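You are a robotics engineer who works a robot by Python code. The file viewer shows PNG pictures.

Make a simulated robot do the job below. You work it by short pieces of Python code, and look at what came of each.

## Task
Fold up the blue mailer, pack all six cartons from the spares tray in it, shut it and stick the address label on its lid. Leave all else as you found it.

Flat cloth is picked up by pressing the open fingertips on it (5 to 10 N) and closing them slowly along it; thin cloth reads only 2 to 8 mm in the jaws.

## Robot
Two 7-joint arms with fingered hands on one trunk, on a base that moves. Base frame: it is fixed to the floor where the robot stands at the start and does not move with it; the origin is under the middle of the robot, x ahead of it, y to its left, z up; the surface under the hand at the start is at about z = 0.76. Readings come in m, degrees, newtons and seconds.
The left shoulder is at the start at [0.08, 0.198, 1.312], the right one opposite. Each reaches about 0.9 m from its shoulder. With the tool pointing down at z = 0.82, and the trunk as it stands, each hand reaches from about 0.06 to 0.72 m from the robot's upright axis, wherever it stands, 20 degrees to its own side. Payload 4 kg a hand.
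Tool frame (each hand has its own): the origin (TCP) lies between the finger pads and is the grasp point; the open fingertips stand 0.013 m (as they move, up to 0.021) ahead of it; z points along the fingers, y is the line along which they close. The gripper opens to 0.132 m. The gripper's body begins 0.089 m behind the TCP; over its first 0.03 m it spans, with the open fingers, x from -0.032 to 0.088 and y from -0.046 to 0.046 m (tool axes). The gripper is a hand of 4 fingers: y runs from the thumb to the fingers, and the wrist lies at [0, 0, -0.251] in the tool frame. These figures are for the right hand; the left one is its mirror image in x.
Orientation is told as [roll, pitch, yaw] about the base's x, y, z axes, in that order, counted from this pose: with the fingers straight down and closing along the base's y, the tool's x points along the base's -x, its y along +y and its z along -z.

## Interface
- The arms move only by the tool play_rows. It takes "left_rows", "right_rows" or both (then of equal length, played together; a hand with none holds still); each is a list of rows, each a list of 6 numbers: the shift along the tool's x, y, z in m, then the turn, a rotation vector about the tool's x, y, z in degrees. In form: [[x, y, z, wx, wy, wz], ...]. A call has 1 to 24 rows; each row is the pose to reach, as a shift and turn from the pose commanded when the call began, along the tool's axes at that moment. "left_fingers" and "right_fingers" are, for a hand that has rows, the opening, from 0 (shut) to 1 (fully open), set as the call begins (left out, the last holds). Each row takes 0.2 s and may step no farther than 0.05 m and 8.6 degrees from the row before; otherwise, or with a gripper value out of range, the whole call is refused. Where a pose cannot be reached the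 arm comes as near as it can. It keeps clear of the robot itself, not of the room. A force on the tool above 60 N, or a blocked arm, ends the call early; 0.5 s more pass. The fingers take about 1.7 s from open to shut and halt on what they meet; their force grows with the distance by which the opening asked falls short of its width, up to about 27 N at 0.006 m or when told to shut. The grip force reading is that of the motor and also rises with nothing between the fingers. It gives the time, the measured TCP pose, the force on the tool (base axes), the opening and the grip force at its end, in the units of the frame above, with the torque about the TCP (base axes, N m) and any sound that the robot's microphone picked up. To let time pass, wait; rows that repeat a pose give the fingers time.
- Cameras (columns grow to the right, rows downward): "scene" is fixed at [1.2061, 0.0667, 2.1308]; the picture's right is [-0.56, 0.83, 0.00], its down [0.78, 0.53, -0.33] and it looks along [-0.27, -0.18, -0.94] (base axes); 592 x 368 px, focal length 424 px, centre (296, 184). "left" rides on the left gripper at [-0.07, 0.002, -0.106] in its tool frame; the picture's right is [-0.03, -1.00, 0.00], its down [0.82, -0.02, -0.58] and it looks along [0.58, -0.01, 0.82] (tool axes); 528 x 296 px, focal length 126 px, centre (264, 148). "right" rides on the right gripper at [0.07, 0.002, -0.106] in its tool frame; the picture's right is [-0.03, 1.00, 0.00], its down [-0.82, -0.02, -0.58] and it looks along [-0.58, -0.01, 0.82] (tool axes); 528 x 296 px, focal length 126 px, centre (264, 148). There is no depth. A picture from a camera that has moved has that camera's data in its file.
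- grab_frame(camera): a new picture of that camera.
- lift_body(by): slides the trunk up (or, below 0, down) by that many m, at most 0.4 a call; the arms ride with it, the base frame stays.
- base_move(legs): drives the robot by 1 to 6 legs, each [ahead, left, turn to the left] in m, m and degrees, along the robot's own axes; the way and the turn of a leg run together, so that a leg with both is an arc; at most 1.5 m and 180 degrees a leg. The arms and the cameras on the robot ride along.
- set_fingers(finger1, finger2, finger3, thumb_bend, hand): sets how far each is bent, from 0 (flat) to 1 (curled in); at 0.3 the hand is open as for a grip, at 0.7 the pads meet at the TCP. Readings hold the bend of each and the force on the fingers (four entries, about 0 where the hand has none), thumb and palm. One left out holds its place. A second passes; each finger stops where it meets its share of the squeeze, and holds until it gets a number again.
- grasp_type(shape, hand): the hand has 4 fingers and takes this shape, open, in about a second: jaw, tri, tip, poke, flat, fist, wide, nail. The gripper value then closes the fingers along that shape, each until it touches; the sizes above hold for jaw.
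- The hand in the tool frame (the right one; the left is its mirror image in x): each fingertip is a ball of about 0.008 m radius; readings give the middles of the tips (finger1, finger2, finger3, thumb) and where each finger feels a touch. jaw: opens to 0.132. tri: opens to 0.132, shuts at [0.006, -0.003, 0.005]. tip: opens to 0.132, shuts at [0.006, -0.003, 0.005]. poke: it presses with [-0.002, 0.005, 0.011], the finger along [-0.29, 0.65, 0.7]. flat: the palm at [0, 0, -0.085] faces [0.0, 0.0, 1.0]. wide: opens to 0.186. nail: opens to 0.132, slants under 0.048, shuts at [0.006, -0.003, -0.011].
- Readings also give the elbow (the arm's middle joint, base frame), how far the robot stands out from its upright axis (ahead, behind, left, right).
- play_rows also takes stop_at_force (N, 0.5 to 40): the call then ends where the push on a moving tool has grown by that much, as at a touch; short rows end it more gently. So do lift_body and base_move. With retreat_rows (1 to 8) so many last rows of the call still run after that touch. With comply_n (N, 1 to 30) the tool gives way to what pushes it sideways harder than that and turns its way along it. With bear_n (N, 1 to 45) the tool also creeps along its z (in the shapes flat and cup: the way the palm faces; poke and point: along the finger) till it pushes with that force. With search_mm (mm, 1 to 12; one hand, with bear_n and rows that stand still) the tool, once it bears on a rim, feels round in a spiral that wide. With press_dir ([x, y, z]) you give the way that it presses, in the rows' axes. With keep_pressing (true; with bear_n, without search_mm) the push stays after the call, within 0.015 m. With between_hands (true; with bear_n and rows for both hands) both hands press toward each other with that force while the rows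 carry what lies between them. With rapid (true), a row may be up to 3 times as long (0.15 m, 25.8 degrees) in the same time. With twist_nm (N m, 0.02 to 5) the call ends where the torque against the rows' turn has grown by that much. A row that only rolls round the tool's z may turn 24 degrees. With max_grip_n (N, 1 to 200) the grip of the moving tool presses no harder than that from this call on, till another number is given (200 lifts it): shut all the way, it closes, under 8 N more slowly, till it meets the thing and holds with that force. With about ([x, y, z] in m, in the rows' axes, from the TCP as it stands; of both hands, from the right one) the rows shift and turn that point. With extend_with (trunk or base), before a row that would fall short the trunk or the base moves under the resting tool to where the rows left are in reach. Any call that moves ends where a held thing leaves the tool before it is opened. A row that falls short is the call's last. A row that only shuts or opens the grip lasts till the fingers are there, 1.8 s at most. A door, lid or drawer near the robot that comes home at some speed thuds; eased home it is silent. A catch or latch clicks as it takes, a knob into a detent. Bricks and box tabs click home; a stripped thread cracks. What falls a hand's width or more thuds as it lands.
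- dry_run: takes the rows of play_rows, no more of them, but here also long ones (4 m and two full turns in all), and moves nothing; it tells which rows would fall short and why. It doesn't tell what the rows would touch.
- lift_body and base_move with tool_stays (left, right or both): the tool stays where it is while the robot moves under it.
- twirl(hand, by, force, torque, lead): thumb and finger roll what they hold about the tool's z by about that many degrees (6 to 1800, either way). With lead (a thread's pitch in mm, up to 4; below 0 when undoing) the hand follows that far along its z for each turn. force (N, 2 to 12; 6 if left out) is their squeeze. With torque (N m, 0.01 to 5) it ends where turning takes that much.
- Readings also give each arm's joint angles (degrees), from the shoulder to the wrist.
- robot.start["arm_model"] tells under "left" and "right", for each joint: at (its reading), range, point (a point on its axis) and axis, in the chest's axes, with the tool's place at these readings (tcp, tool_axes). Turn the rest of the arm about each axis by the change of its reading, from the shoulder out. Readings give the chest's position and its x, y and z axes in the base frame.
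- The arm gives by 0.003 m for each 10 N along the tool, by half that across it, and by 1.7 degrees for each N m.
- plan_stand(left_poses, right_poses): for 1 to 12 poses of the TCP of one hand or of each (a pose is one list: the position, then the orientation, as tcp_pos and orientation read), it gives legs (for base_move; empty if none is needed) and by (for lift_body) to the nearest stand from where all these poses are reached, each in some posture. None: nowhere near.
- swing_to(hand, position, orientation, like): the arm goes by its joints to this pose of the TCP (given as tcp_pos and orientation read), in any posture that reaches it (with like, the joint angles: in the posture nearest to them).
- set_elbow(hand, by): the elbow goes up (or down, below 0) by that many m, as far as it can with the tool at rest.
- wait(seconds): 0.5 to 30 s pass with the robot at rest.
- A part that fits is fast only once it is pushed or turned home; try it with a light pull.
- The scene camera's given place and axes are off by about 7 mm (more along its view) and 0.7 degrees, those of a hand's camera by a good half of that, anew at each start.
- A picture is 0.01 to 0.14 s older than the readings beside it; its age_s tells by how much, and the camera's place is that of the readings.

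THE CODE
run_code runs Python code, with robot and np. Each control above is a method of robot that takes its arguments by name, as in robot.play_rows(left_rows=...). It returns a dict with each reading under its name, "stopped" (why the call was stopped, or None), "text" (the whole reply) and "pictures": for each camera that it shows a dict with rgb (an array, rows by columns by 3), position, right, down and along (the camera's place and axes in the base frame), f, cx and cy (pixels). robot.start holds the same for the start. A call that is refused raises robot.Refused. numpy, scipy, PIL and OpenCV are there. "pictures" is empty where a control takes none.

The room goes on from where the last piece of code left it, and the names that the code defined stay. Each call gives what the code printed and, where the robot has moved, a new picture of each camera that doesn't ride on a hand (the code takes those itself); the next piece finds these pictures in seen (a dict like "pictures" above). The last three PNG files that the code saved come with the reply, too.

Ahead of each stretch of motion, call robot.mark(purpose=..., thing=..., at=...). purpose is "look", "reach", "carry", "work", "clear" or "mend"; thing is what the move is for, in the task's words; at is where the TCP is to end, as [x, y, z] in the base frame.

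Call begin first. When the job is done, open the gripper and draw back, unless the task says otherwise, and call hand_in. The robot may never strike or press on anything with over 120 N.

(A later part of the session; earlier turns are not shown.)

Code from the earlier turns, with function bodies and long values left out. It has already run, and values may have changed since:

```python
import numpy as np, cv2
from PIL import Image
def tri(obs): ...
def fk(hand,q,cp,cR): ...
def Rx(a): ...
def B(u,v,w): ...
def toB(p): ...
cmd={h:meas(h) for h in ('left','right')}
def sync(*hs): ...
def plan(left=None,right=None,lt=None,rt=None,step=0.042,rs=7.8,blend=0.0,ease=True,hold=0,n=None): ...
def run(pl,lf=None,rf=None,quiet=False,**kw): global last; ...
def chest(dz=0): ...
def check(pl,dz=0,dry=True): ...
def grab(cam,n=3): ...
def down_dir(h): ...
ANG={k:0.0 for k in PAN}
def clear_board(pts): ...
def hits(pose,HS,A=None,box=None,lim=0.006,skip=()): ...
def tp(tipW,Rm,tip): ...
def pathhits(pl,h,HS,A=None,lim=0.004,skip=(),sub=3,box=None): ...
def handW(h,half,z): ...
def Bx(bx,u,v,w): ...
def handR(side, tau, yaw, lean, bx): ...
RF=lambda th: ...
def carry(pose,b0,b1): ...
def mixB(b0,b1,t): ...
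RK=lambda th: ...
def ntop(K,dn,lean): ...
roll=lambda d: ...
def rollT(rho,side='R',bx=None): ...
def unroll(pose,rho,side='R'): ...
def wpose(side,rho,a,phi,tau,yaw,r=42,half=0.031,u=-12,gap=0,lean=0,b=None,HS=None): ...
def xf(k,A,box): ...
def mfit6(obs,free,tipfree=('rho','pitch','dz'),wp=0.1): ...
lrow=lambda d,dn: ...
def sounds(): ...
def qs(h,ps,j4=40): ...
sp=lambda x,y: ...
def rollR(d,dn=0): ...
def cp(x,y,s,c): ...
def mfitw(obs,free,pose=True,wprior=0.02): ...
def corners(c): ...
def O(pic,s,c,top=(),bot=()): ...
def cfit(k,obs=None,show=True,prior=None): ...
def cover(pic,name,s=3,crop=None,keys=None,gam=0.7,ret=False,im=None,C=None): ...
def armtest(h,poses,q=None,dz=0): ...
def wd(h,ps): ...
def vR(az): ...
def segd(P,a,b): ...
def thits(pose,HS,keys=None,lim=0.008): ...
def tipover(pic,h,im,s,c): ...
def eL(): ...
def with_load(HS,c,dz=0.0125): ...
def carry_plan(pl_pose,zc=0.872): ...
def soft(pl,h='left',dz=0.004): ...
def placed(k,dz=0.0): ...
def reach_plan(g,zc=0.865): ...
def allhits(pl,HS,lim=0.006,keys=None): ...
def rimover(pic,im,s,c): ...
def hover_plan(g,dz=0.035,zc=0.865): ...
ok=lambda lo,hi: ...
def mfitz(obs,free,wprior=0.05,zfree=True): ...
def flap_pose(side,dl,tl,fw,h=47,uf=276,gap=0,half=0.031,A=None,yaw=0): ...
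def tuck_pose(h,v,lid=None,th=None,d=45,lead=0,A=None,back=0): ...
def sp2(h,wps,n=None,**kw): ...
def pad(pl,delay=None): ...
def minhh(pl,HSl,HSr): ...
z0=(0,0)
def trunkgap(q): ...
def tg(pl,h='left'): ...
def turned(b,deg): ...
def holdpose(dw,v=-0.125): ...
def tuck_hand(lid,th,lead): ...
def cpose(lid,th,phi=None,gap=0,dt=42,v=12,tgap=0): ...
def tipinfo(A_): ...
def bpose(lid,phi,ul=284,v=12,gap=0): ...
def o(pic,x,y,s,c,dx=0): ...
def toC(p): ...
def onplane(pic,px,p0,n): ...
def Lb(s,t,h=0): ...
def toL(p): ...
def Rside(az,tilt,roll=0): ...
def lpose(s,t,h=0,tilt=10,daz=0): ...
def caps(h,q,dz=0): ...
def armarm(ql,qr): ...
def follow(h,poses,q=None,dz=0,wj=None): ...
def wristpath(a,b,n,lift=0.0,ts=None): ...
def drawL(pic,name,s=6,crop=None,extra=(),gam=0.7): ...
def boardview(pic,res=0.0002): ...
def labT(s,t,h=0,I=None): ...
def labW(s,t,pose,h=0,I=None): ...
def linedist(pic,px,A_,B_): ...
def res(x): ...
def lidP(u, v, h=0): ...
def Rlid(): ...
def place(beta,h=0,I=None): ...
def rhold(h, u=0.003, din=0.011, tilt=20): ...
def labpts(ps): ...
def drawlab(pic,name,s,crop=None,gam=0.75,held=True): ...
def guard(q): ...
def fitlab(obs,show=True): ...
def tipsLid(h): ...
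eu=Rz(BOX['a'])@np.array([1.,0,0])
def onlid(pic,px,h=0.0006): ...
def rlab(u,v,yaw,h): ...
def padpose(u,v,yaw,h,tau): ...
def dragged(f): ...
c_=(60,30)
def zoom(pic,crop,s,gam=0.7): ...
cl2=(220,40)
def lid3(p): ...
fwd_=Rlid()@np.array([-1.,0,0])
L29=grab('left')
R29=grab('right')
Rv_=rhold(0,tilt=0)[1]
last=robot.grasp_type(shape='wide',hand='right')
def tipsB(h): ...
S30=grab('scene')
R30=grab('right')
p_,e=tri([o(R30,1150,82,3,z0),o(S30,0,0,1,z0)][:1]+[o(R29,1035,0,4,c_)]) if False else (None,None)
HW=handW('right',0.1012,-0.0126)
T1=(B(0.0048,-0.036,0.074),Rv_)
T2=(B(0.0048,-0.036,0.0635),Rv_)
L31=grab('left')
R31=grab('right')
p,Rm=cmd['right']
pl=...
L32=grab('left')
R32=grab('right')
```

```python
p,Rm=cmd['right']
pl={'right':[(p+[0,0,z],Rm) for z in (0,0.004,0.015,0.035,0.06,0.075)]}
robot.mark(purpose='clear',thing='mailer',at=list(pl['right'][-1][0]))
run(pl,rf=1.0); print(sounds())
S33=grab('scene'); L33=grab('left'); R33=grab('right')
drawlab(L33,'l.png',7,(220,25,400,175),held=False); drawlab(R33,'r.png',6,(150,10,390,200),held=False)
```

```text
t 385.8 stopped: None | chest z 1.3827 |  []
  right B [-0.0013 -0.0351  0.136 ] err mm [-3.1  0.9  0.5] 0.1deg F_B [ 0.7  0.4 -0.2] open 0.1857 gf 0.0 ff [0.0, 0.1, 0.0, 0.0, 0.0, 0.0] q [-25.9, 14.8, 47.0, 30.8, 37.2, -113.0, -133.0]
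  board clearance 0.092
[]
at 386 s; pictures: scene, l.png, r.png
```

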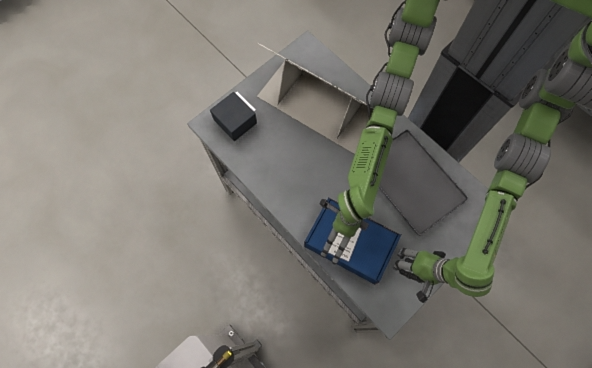

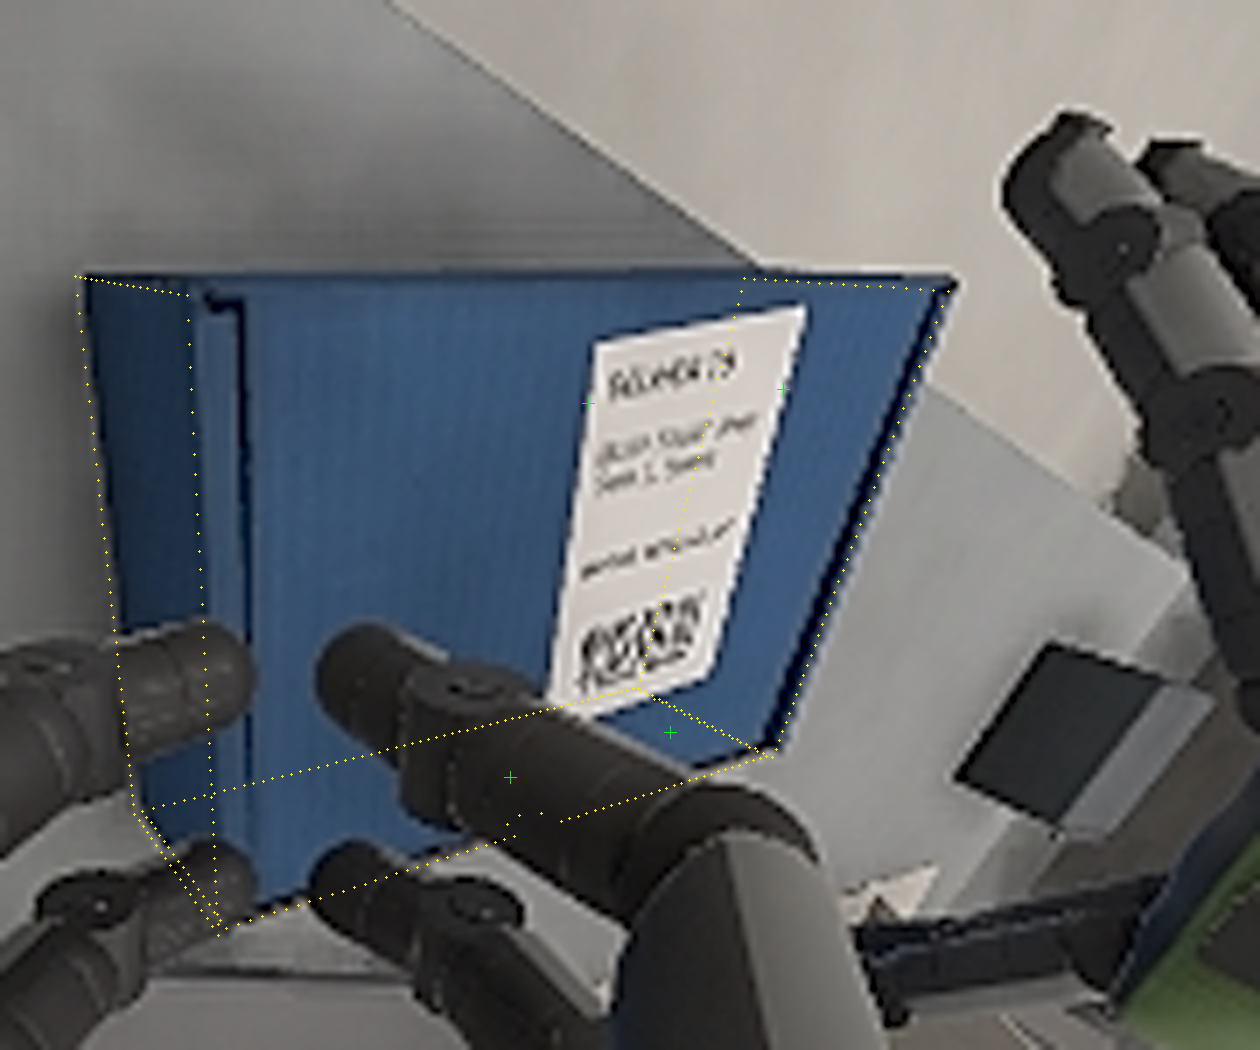

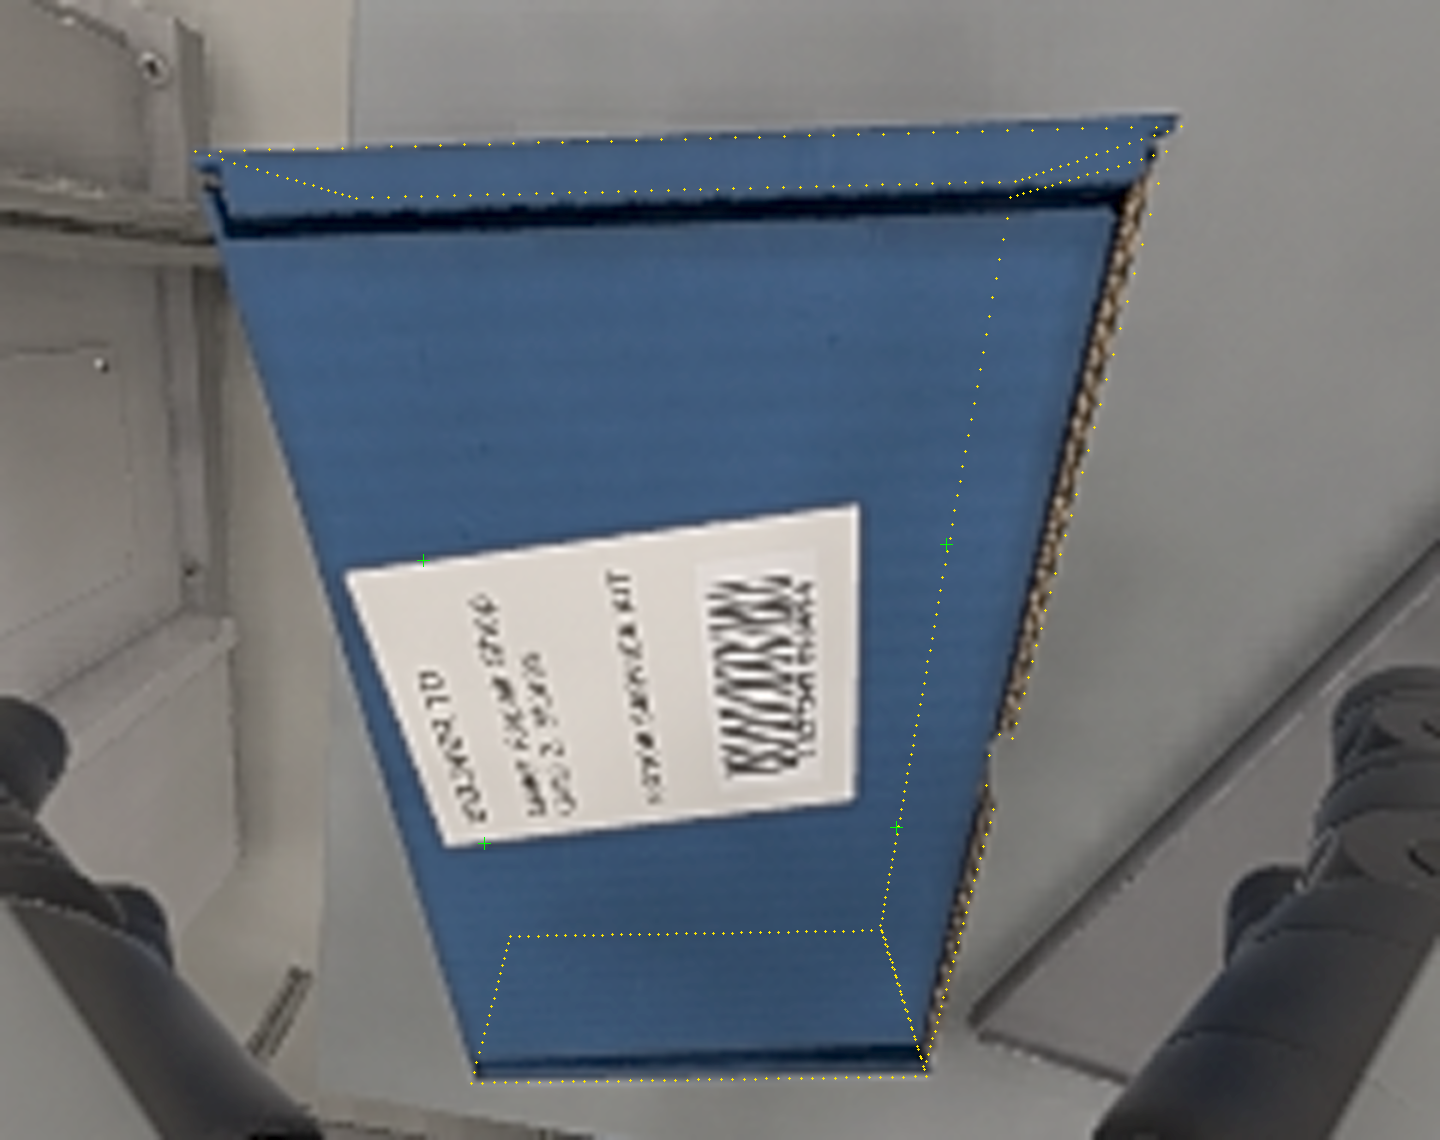

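```python
for nm,px in (('label farR',(344,572)),('label nearR',(859,503)),('label nearL',(855,799)),('label farL',(447,848)),('lid backR',(226,238)),('lid back',(335,590)),('lid backL',(478,1070)),('lid frontR',(1116,210))):
    print(nm,onlid(R33,cp(*px,6,(150,10)),0).round(1))
sync('right')
def wpose(u,v,yaw,h,tau=-10):
    Rm=rlab(u,v,yaw,h)[1]@Rx(tau); return tp(lidP(u,v,h),Rm,[0,-0.1012,-0.0126])
Wp=wpose(0.020,-0.0245,2,0.0085)
pl=plan(right=[wpose(0.024,-0.0245,2,0.024),Wp],blend=0.01,step=0.03,hold=0); pl=soft(pl,'right',0.004)
check(pl); print(pathhits(pl,'right',HW,lim=0.002))
QR,_=follow('right',pl['right']); print([round(float(armarm(np.array(last['left_joint angles']),q)),3) for q in QR])
```

```text
label farR [ 75.5 -57.2]
label nearR [-35.7 -68.2]
label nearL [-43.4   7. ]
label farL [68.4 18.2]
lid backR [  79.8 -114.5]
lid back [ 78.6 -53.3]
lid backL [ 77.  114.9]
lid frontR [ -75.8 -115.6]
right 6 rows; ik err [0.001 0.    0.067] q end [ -28.    4.   51.   32.   40. -117. -131.]
every row is in reach
right fingertips at the last pose, as now bent (base frame): [[0.71, -0.013, 0.876], [0.707, 0.023, 0.875], [0.907, 0.046, 0.847], [0.91, 0.01, 0.848]]
{'lid/f3.tip': (-0.0, 5), 'lid/f4.tip': (-0.0, 5)}
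[0.091, 0.094, 0.098, 0.1, 0.1, 0.1]
at 386 s; pictures: scene
```

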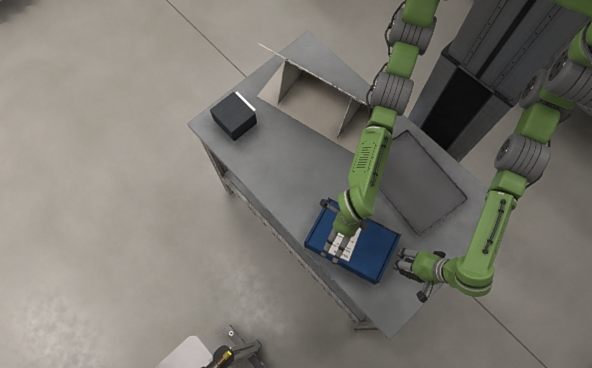

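```python
robot.mark(purpose='reach',thing='address label',at=list(Wp[0]))
run(pl); print(tipsLid('right'))
R34=grab('right')
cmd0=cmd['right']; p,Rm=cmd0
robot.mark(purpose='work',thing='address label',at=list(p+fwd_*0.01))
pl={'right':[(p+fwd_*d,Rm) for d in (0,0,0,0,0.002,0.004,0.006,0.008,0.010)]}
run(pl,bear_n=3,press_dir=down_dir('right'))
print(tipsLid('right'),sounds(),last.get('right_touch'))
L35=grab('left'); R35=grab('right'); S35=grab('scene')
drawlab(L35,'l.png',7,(220,25,400,175),held=False); drawlab(R35,'r.png',4,(40,30,380,260),held=False)
```

```text
t 387.2 stopped: None | chest z 1.3827 |  []
  right B [-0.0805 -0.029   0.0874] err mm [ 1.4 -0.9  0.7] 0.3deg F_B [-1.2 -0.5 -0.5] open 0.1857 gf 0.0 ff [0.0, 0.0, 0.0, 0.1, 0.0, 0.0] q [-27.9, 3.6, 51.5, 32.4, 40.3, -116.9, -130.8]
  board clearance 0.068
[[-177.7, -50.1, 44.9], [-177.9, -14.3, 44.0], [21.6, -8.4, 9.4], [22.6, -43.6, 10.1]]
t 389.3 stopped: None | chest z 1.3827 |  []
  right B [-0.0881 -0.0289  0.082 ] err mm [0. 0. 0.] 0.0deg F_B [ 2.4 -1.1  3.1] open 0.1857 gf 0.1 ff [0.1, 0.0, 3.1, 0.0, 0.3, 0.1] q [-28.2, 0.7, 52.4, 34.3, 39.8, -116.0, -131.0]
  board clearance 0.061
[[-185.9, -50.0, 38.4], [-186.1, -14.2, 37.6], [13.9, -8.6, 5.8], [14.8, -43.8, 6.3]] [] [None, None, [-0.018, -0.103, -0.0073], None]
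at 389 s; pictures: scene, l.png, r.png
```

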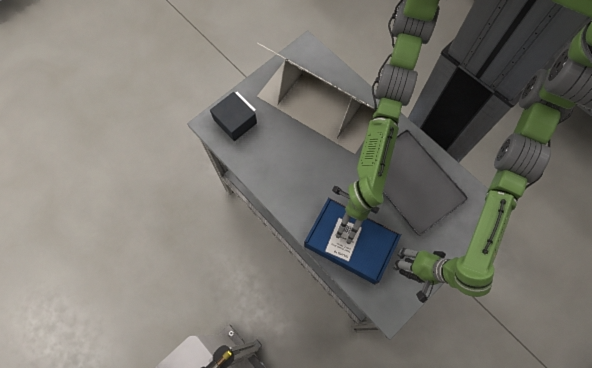

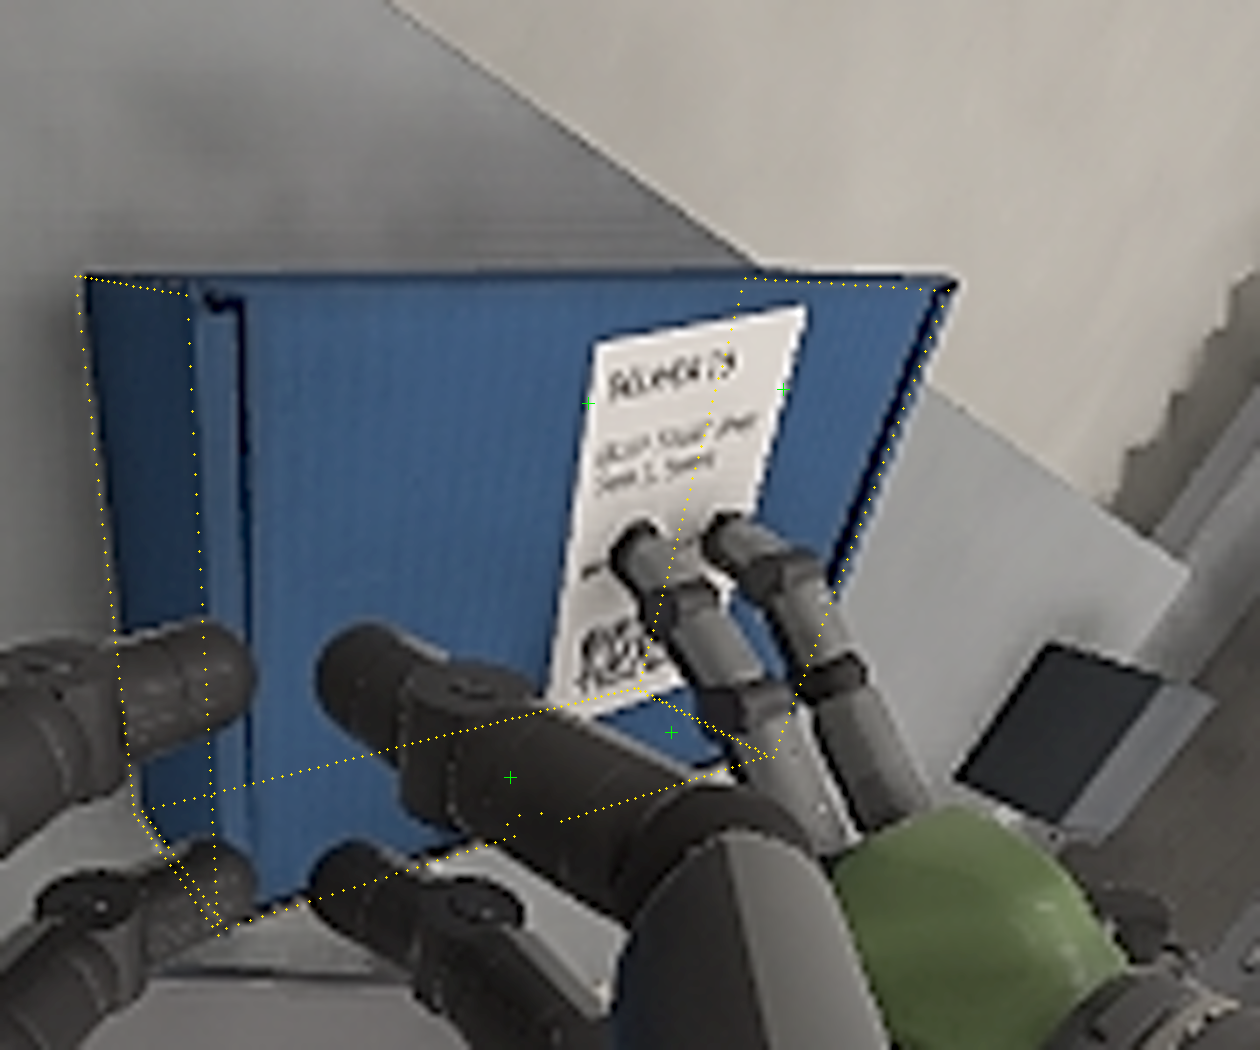

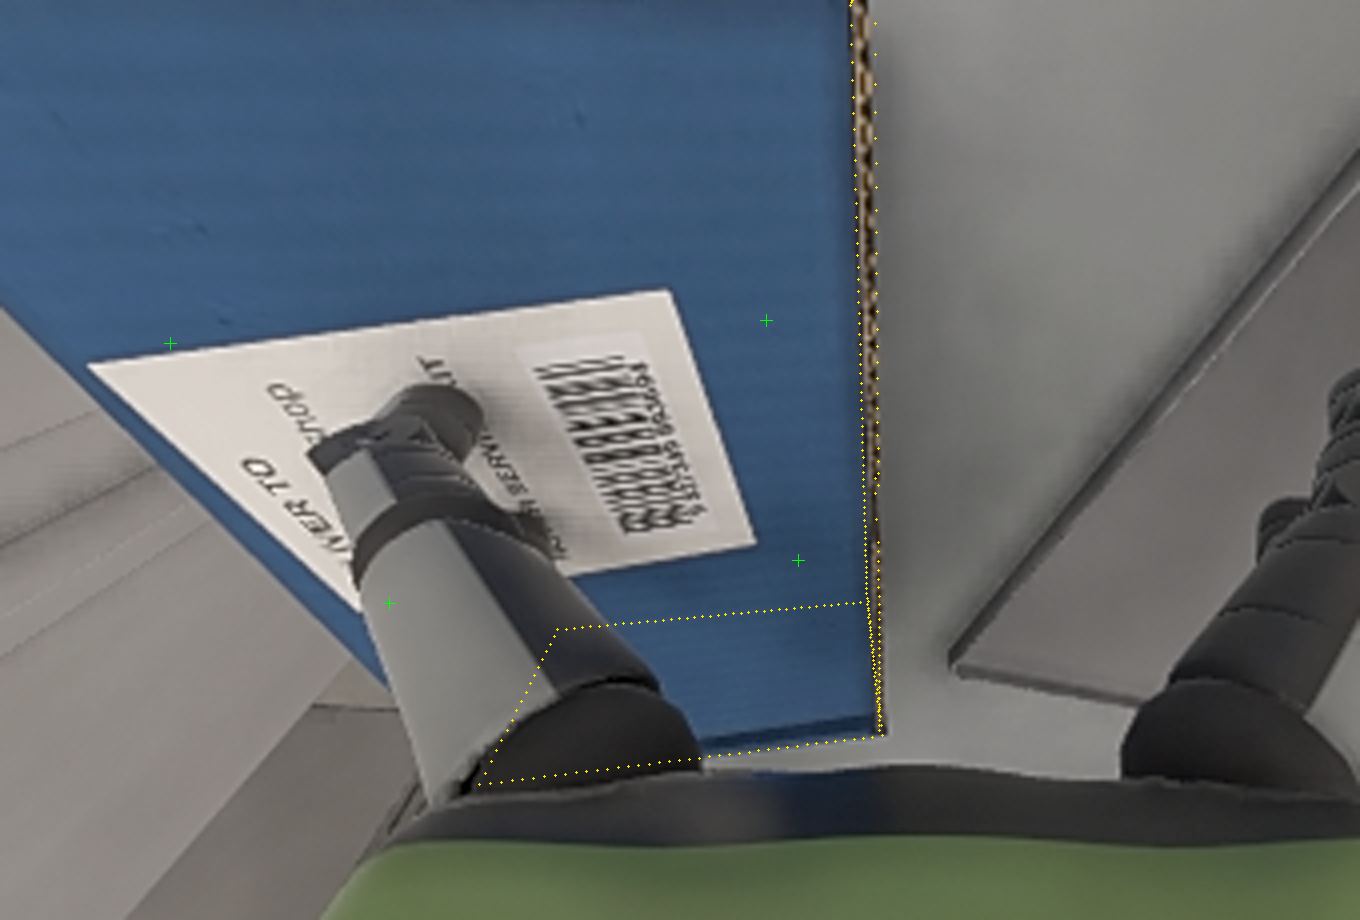

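```python
p,Rm=cmd['right']
pl={'right':[(p+fwd_*d,Rm) for d in (0.0005,0.001,0.0015,0.002,0.002,0.002,0.002,0.002,0.002,0.002)]}
robot.mark(purpose='work',thing='address label',at=list(p+fwd_*0.002-[0,0,0.004]))
run(pl,bear_n=19,press_dir=down_dir('right'))
print(tipsLid('right'),sounds(),last.get('right_touch'),last.get('right_mean force'))
L36=grab('left'); R36=grab('right')
drawlab(L36,'l.png',7,(220,25,400,175),held=False); drawlab(R36,'r.png',4,(40,30,380,260),held=False)
```

```text
t 391.5 stopped: None | chest z 1.3824 |  []
  right B [-0.0885 -0.0283  0.0732] err mm [0. 0. 0.] 0.0deg F_B [-1.8 -1.1 16.7] open 0.1857 gf 0.1 ff [0.0, 0.0, 14.3, 0.0, 3.0, 0.1] q [-28.2, -1.4, 51.9, 37.2, 37.7, -112.1, -133.0]
  board clearance 0.051
[[-188.0, -49.4, 24.2], [-188.1, -13.6, 23.8], [14.5, -7.0, 2.6], [15.2, -43.3, 4.8]] [] [None, None, [-0.0185, -0.1027, -0.0078], [0.0189, -0.1026, -0.0087]] [-1.68, -1.12, 16.8]
at 392 s; pictures: scene, l.png, r.png
```

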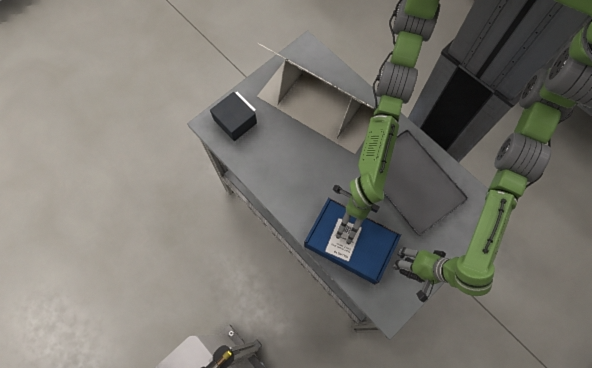

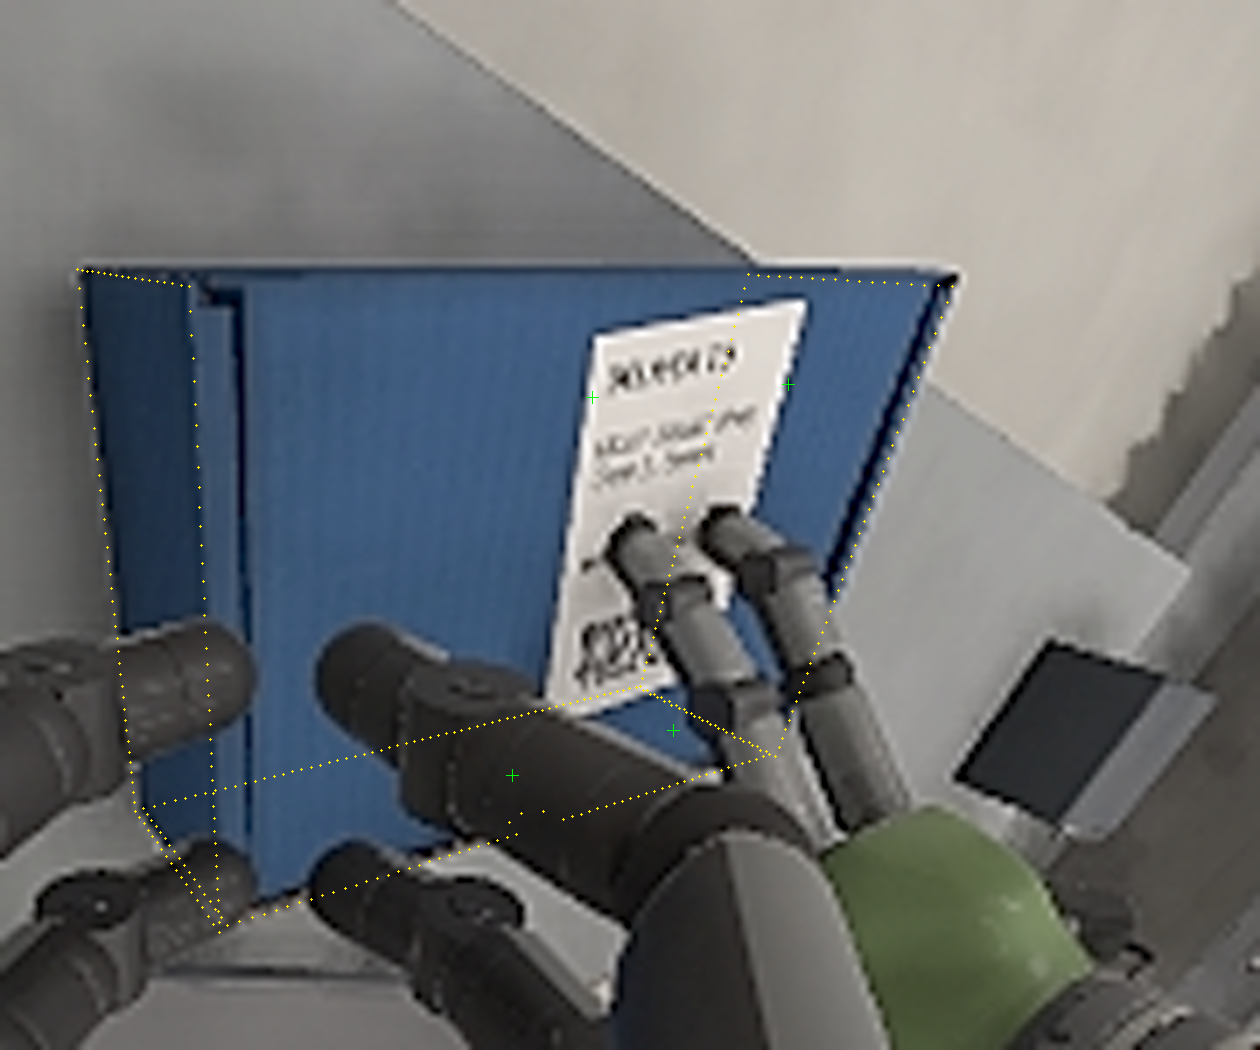

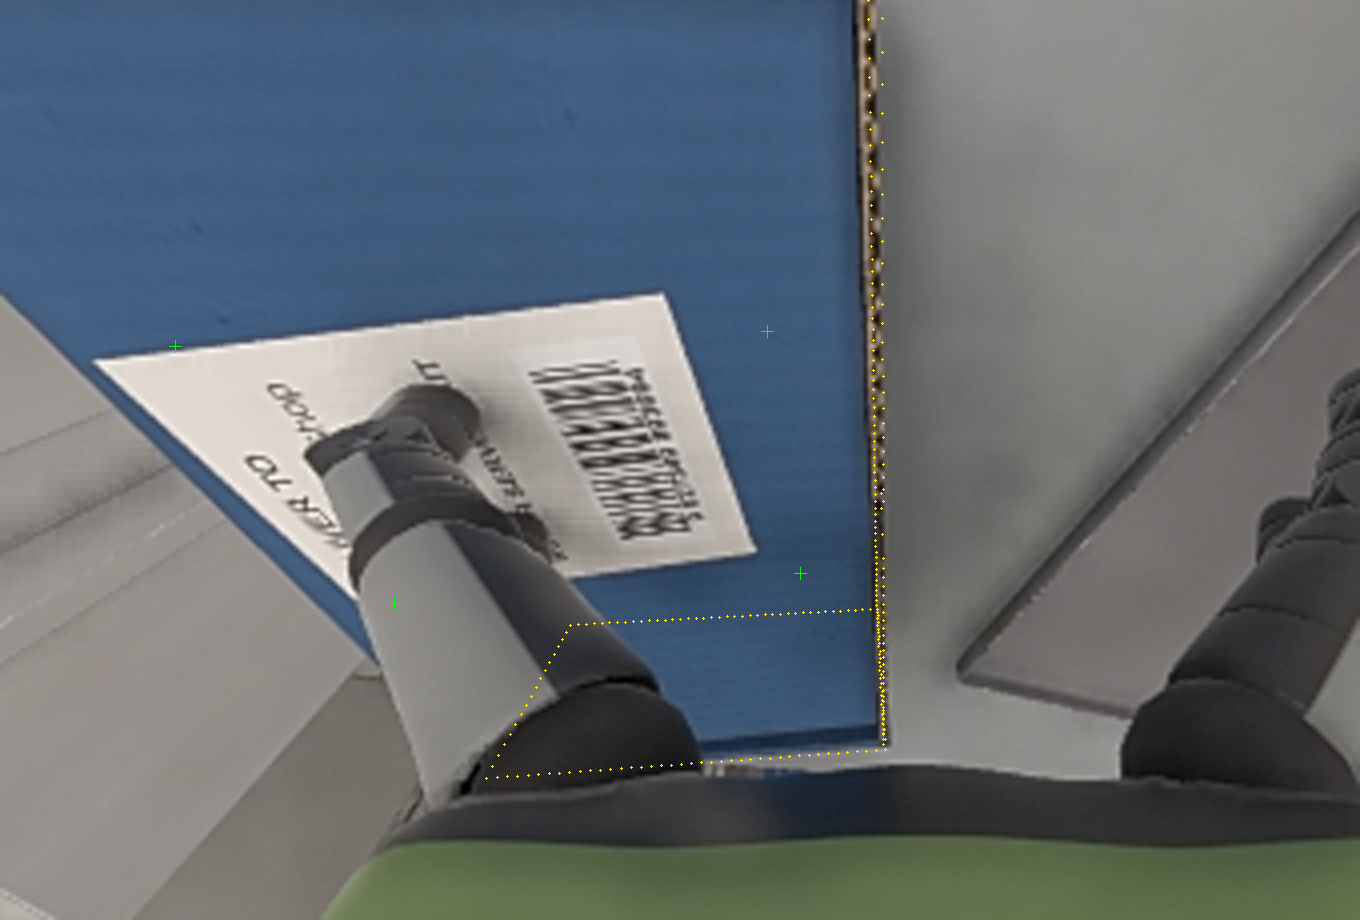

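```python
p,Rm=cmd['right']
Rend=(B(-0.03,-0.17,0.25),Rm)
Lend=(B(0.035,0.20,0.225),cmd['left'][1])
pl=pad({**plan(right=[(p+[0,0,0.03],Rm),(p+[0.003,-0.004,0.075],Rm),Rend],blend=0.02,step=0.035),**plan(left=[Lend],step=0.018)})
QL,EL=follow('left',pl['left']); QR,ER=follow('right',pl['right'])
g=min(guard(q) for q in QL); c=min(clear_board(fk('right',q,*chest())[0]) for q in QR); print(len(QL),EL.max(),ER.max(),g,c,QR[-1].round(0),QL[-1].round(0))
assert g>0.075 and c>0.04 and max(EL.max(),ER.max())<0.5
robot.mark(purpose='clear',thing='mailer',at=list(Rend[0]))
run(pl,lf=0.7); print(sounds())
S37=grab('scene'); L37=grab('left'); R37=grab('right')
Image.fromarray(np.vstack([zoom(S37,(170,20,530,350),4,0.85)])).save('s.png'); Image.fromarray(zoom(L37,(0,0,528,296),3)).save('l.png'); Image.fromarray(zoom(R37,(120,20,420,230),5)).save('r.png')
```

```text
9 0.00032577695246199025 0.001520395018327159 0.09776240940504492 0.05744109341034241 [ -11.    9.   69.   27.   55. -141. -133.] [  24.  -13.   90.   18.   70. -122.  127.]
t 393.8 stopped: None | chest z 1.3844 |  []
  right B [-0.021  -0.1682  0.2392] err mm [  9.    1.8 -10.8] 3.9deg F_B [ 0.2  0.4 -1.1] open 0.1843 gf 0.1 ff [0.0, 0.0, 0.0, 0.1, 0.0, 0.0] q [-11.4, 15.6, 63.2, 22.5, 53.5, -140.8, -132.3]
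  left B [0.0363 0.198  0.2217] err mm [ 1.3 -2.  -3.3] 0.2deg F_B [ 1.1  0.2 -0.7] open 0.1312 gf 0.0 ff [0.1, 0.0, 0.0, 0.0, 0.1, 0.1] q [24.2, -13.9, 87.2, 23.2, 71.3, -123.6, 128.9]
  board clearance 0.142
[]
at 394 s; pictures: scene, s.png, l.png, r.png
```

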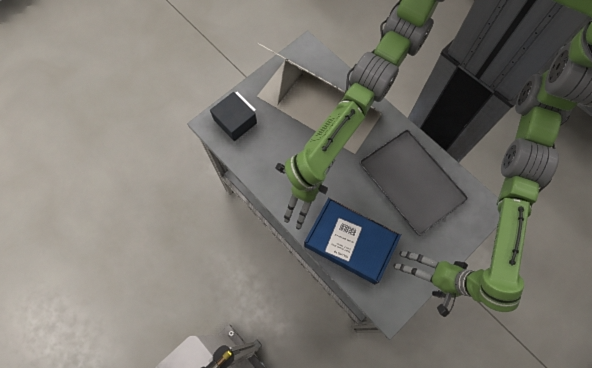

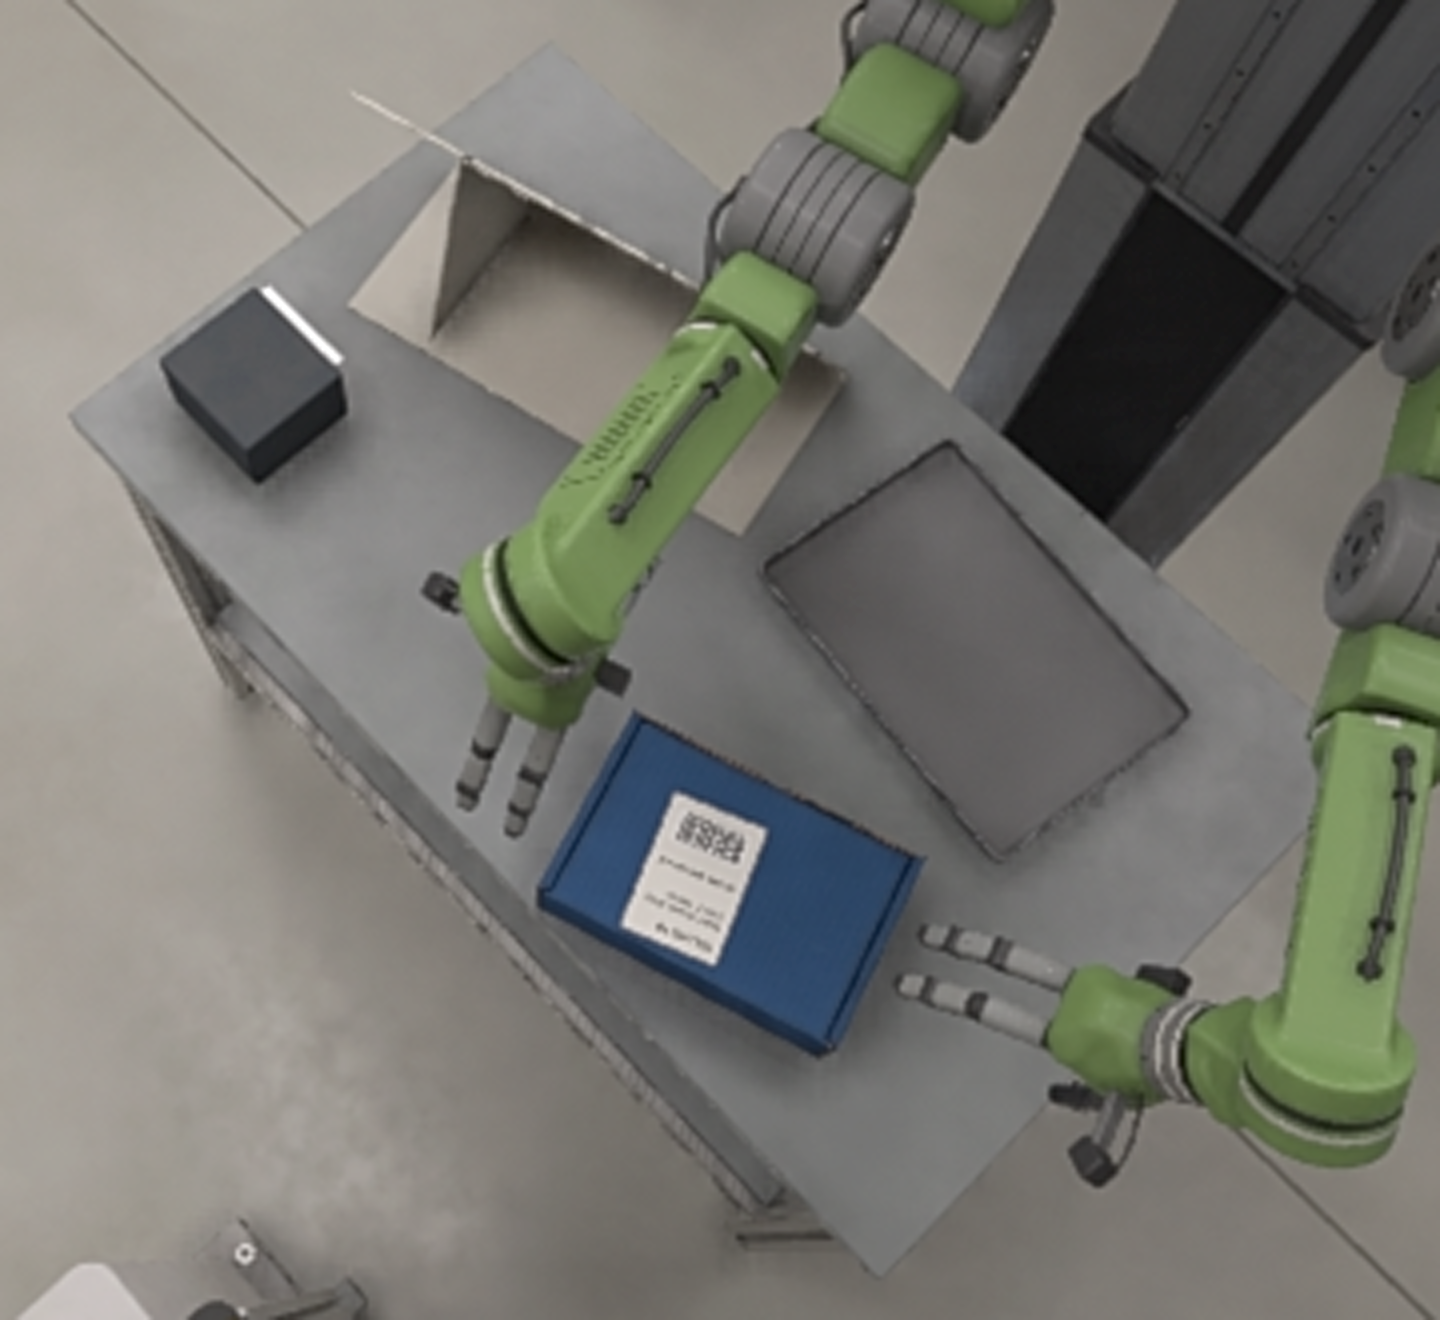

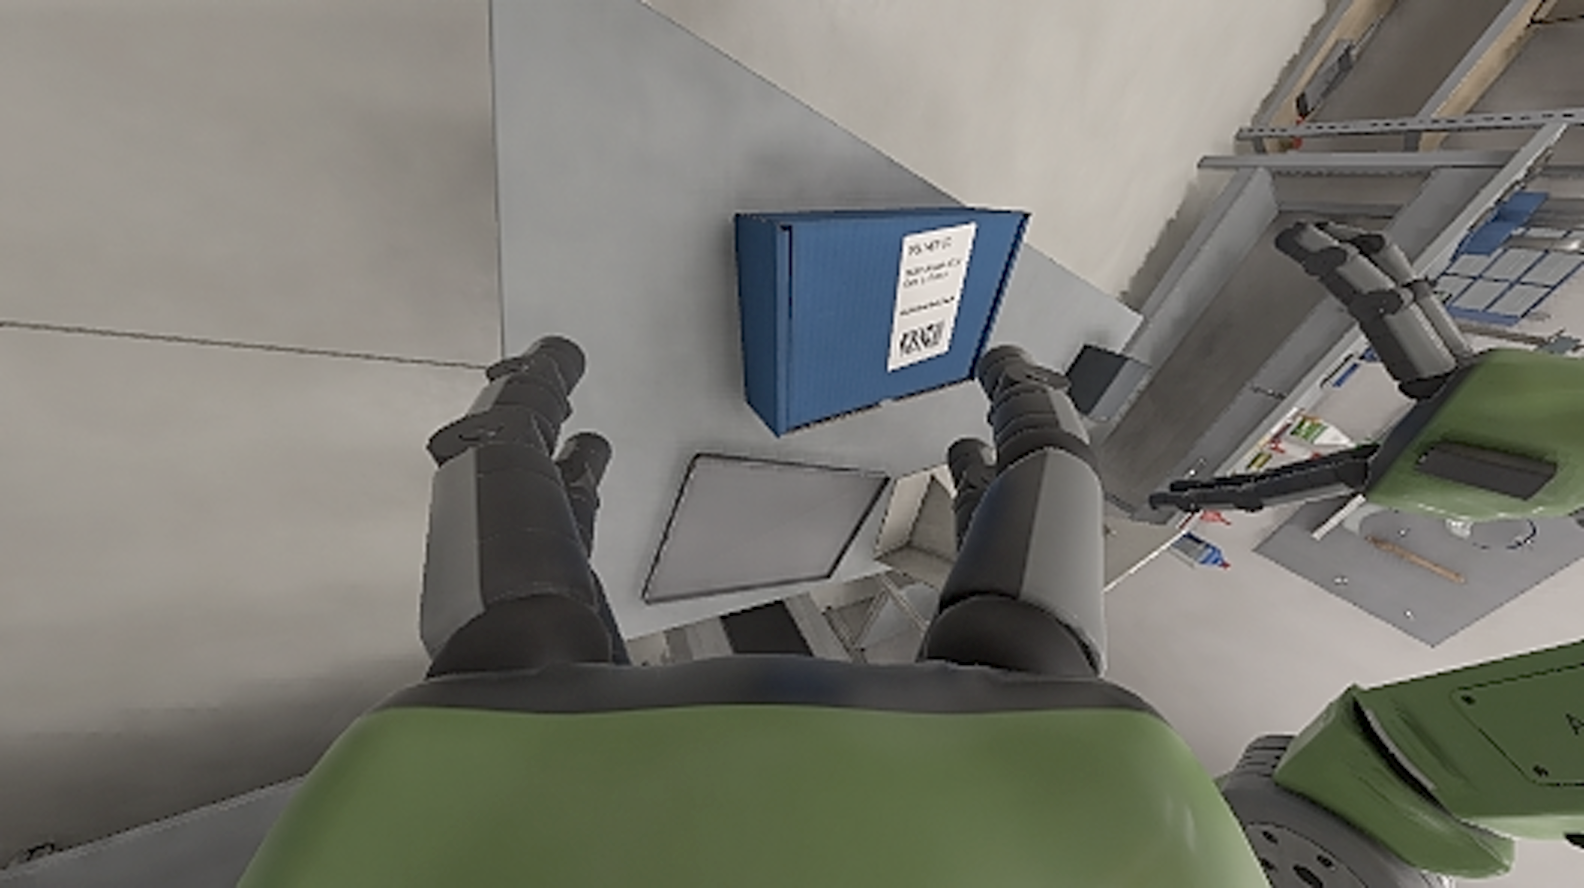

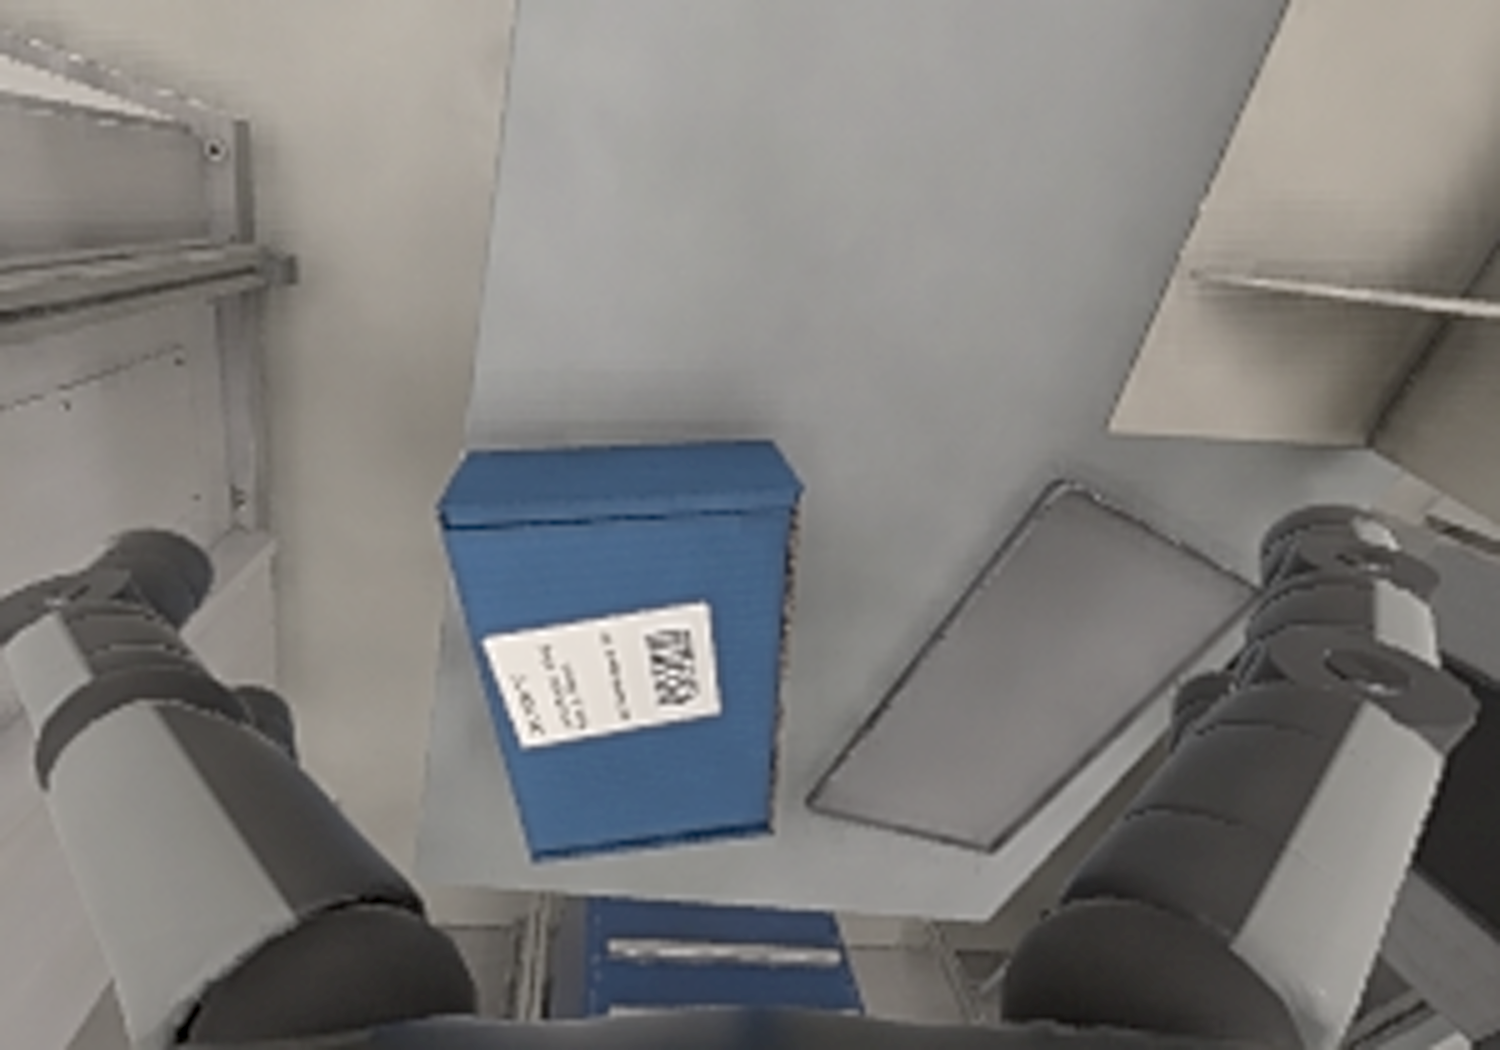

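```python
A0=robot.start['pictures']['scene']['rgb']; A1=S37['rgb']
def shift(box):
    x0,y0,x1,y1=box; g0=cv2.cvtColor(np.ascontiguousarray(A0),cv2.COLOR_RGB2GRAY).astype(np.float32); g1=cv2.cvtColor(np.ascontiguousarray(A1),cv2.COLOR_RGB2GRAY).astype(np.float32)
    r=cv2.matchTemplate(g1[y0-6:y1+6,x0-6:x1+6],g0[y0:y1,x0:x1],cv2.TM_CCOEFF_NORMED); _,v,_,l=cv2.minMaxLoc(r); return (l[0]-6,l[1]-6,round(v,2))
for nm,b in dict(dispenser=(224,126,256,144),stand=(252,55,300,108),trayA=(398,124,418,140),trayB=(356,155,372,172),trayC=(410,224,432,238),table=(182,115,200,135)).items(): print(nm,shift(b))
Image.fromarray(np.hstack([zoom({'rgb':A0},(180,20,520,345),2.4,0.9),zoom(S37,(180,20,520,345),2.4,0.9)])).save('a.png')
Image.fromarray(zoom(S37,(295,188,410,292),10,0.7)).save('b.png')
```

```text
dispenser (0, 0, 1.0)
stand (0, 0, 0.93)
trayA (0, 0, 0.97)
trayB (0, 0, 0.92)
trayC (0, 0, 0.83)
table (0, 0, 0.99)
at 394 s; pictures: a.png, b.png
```

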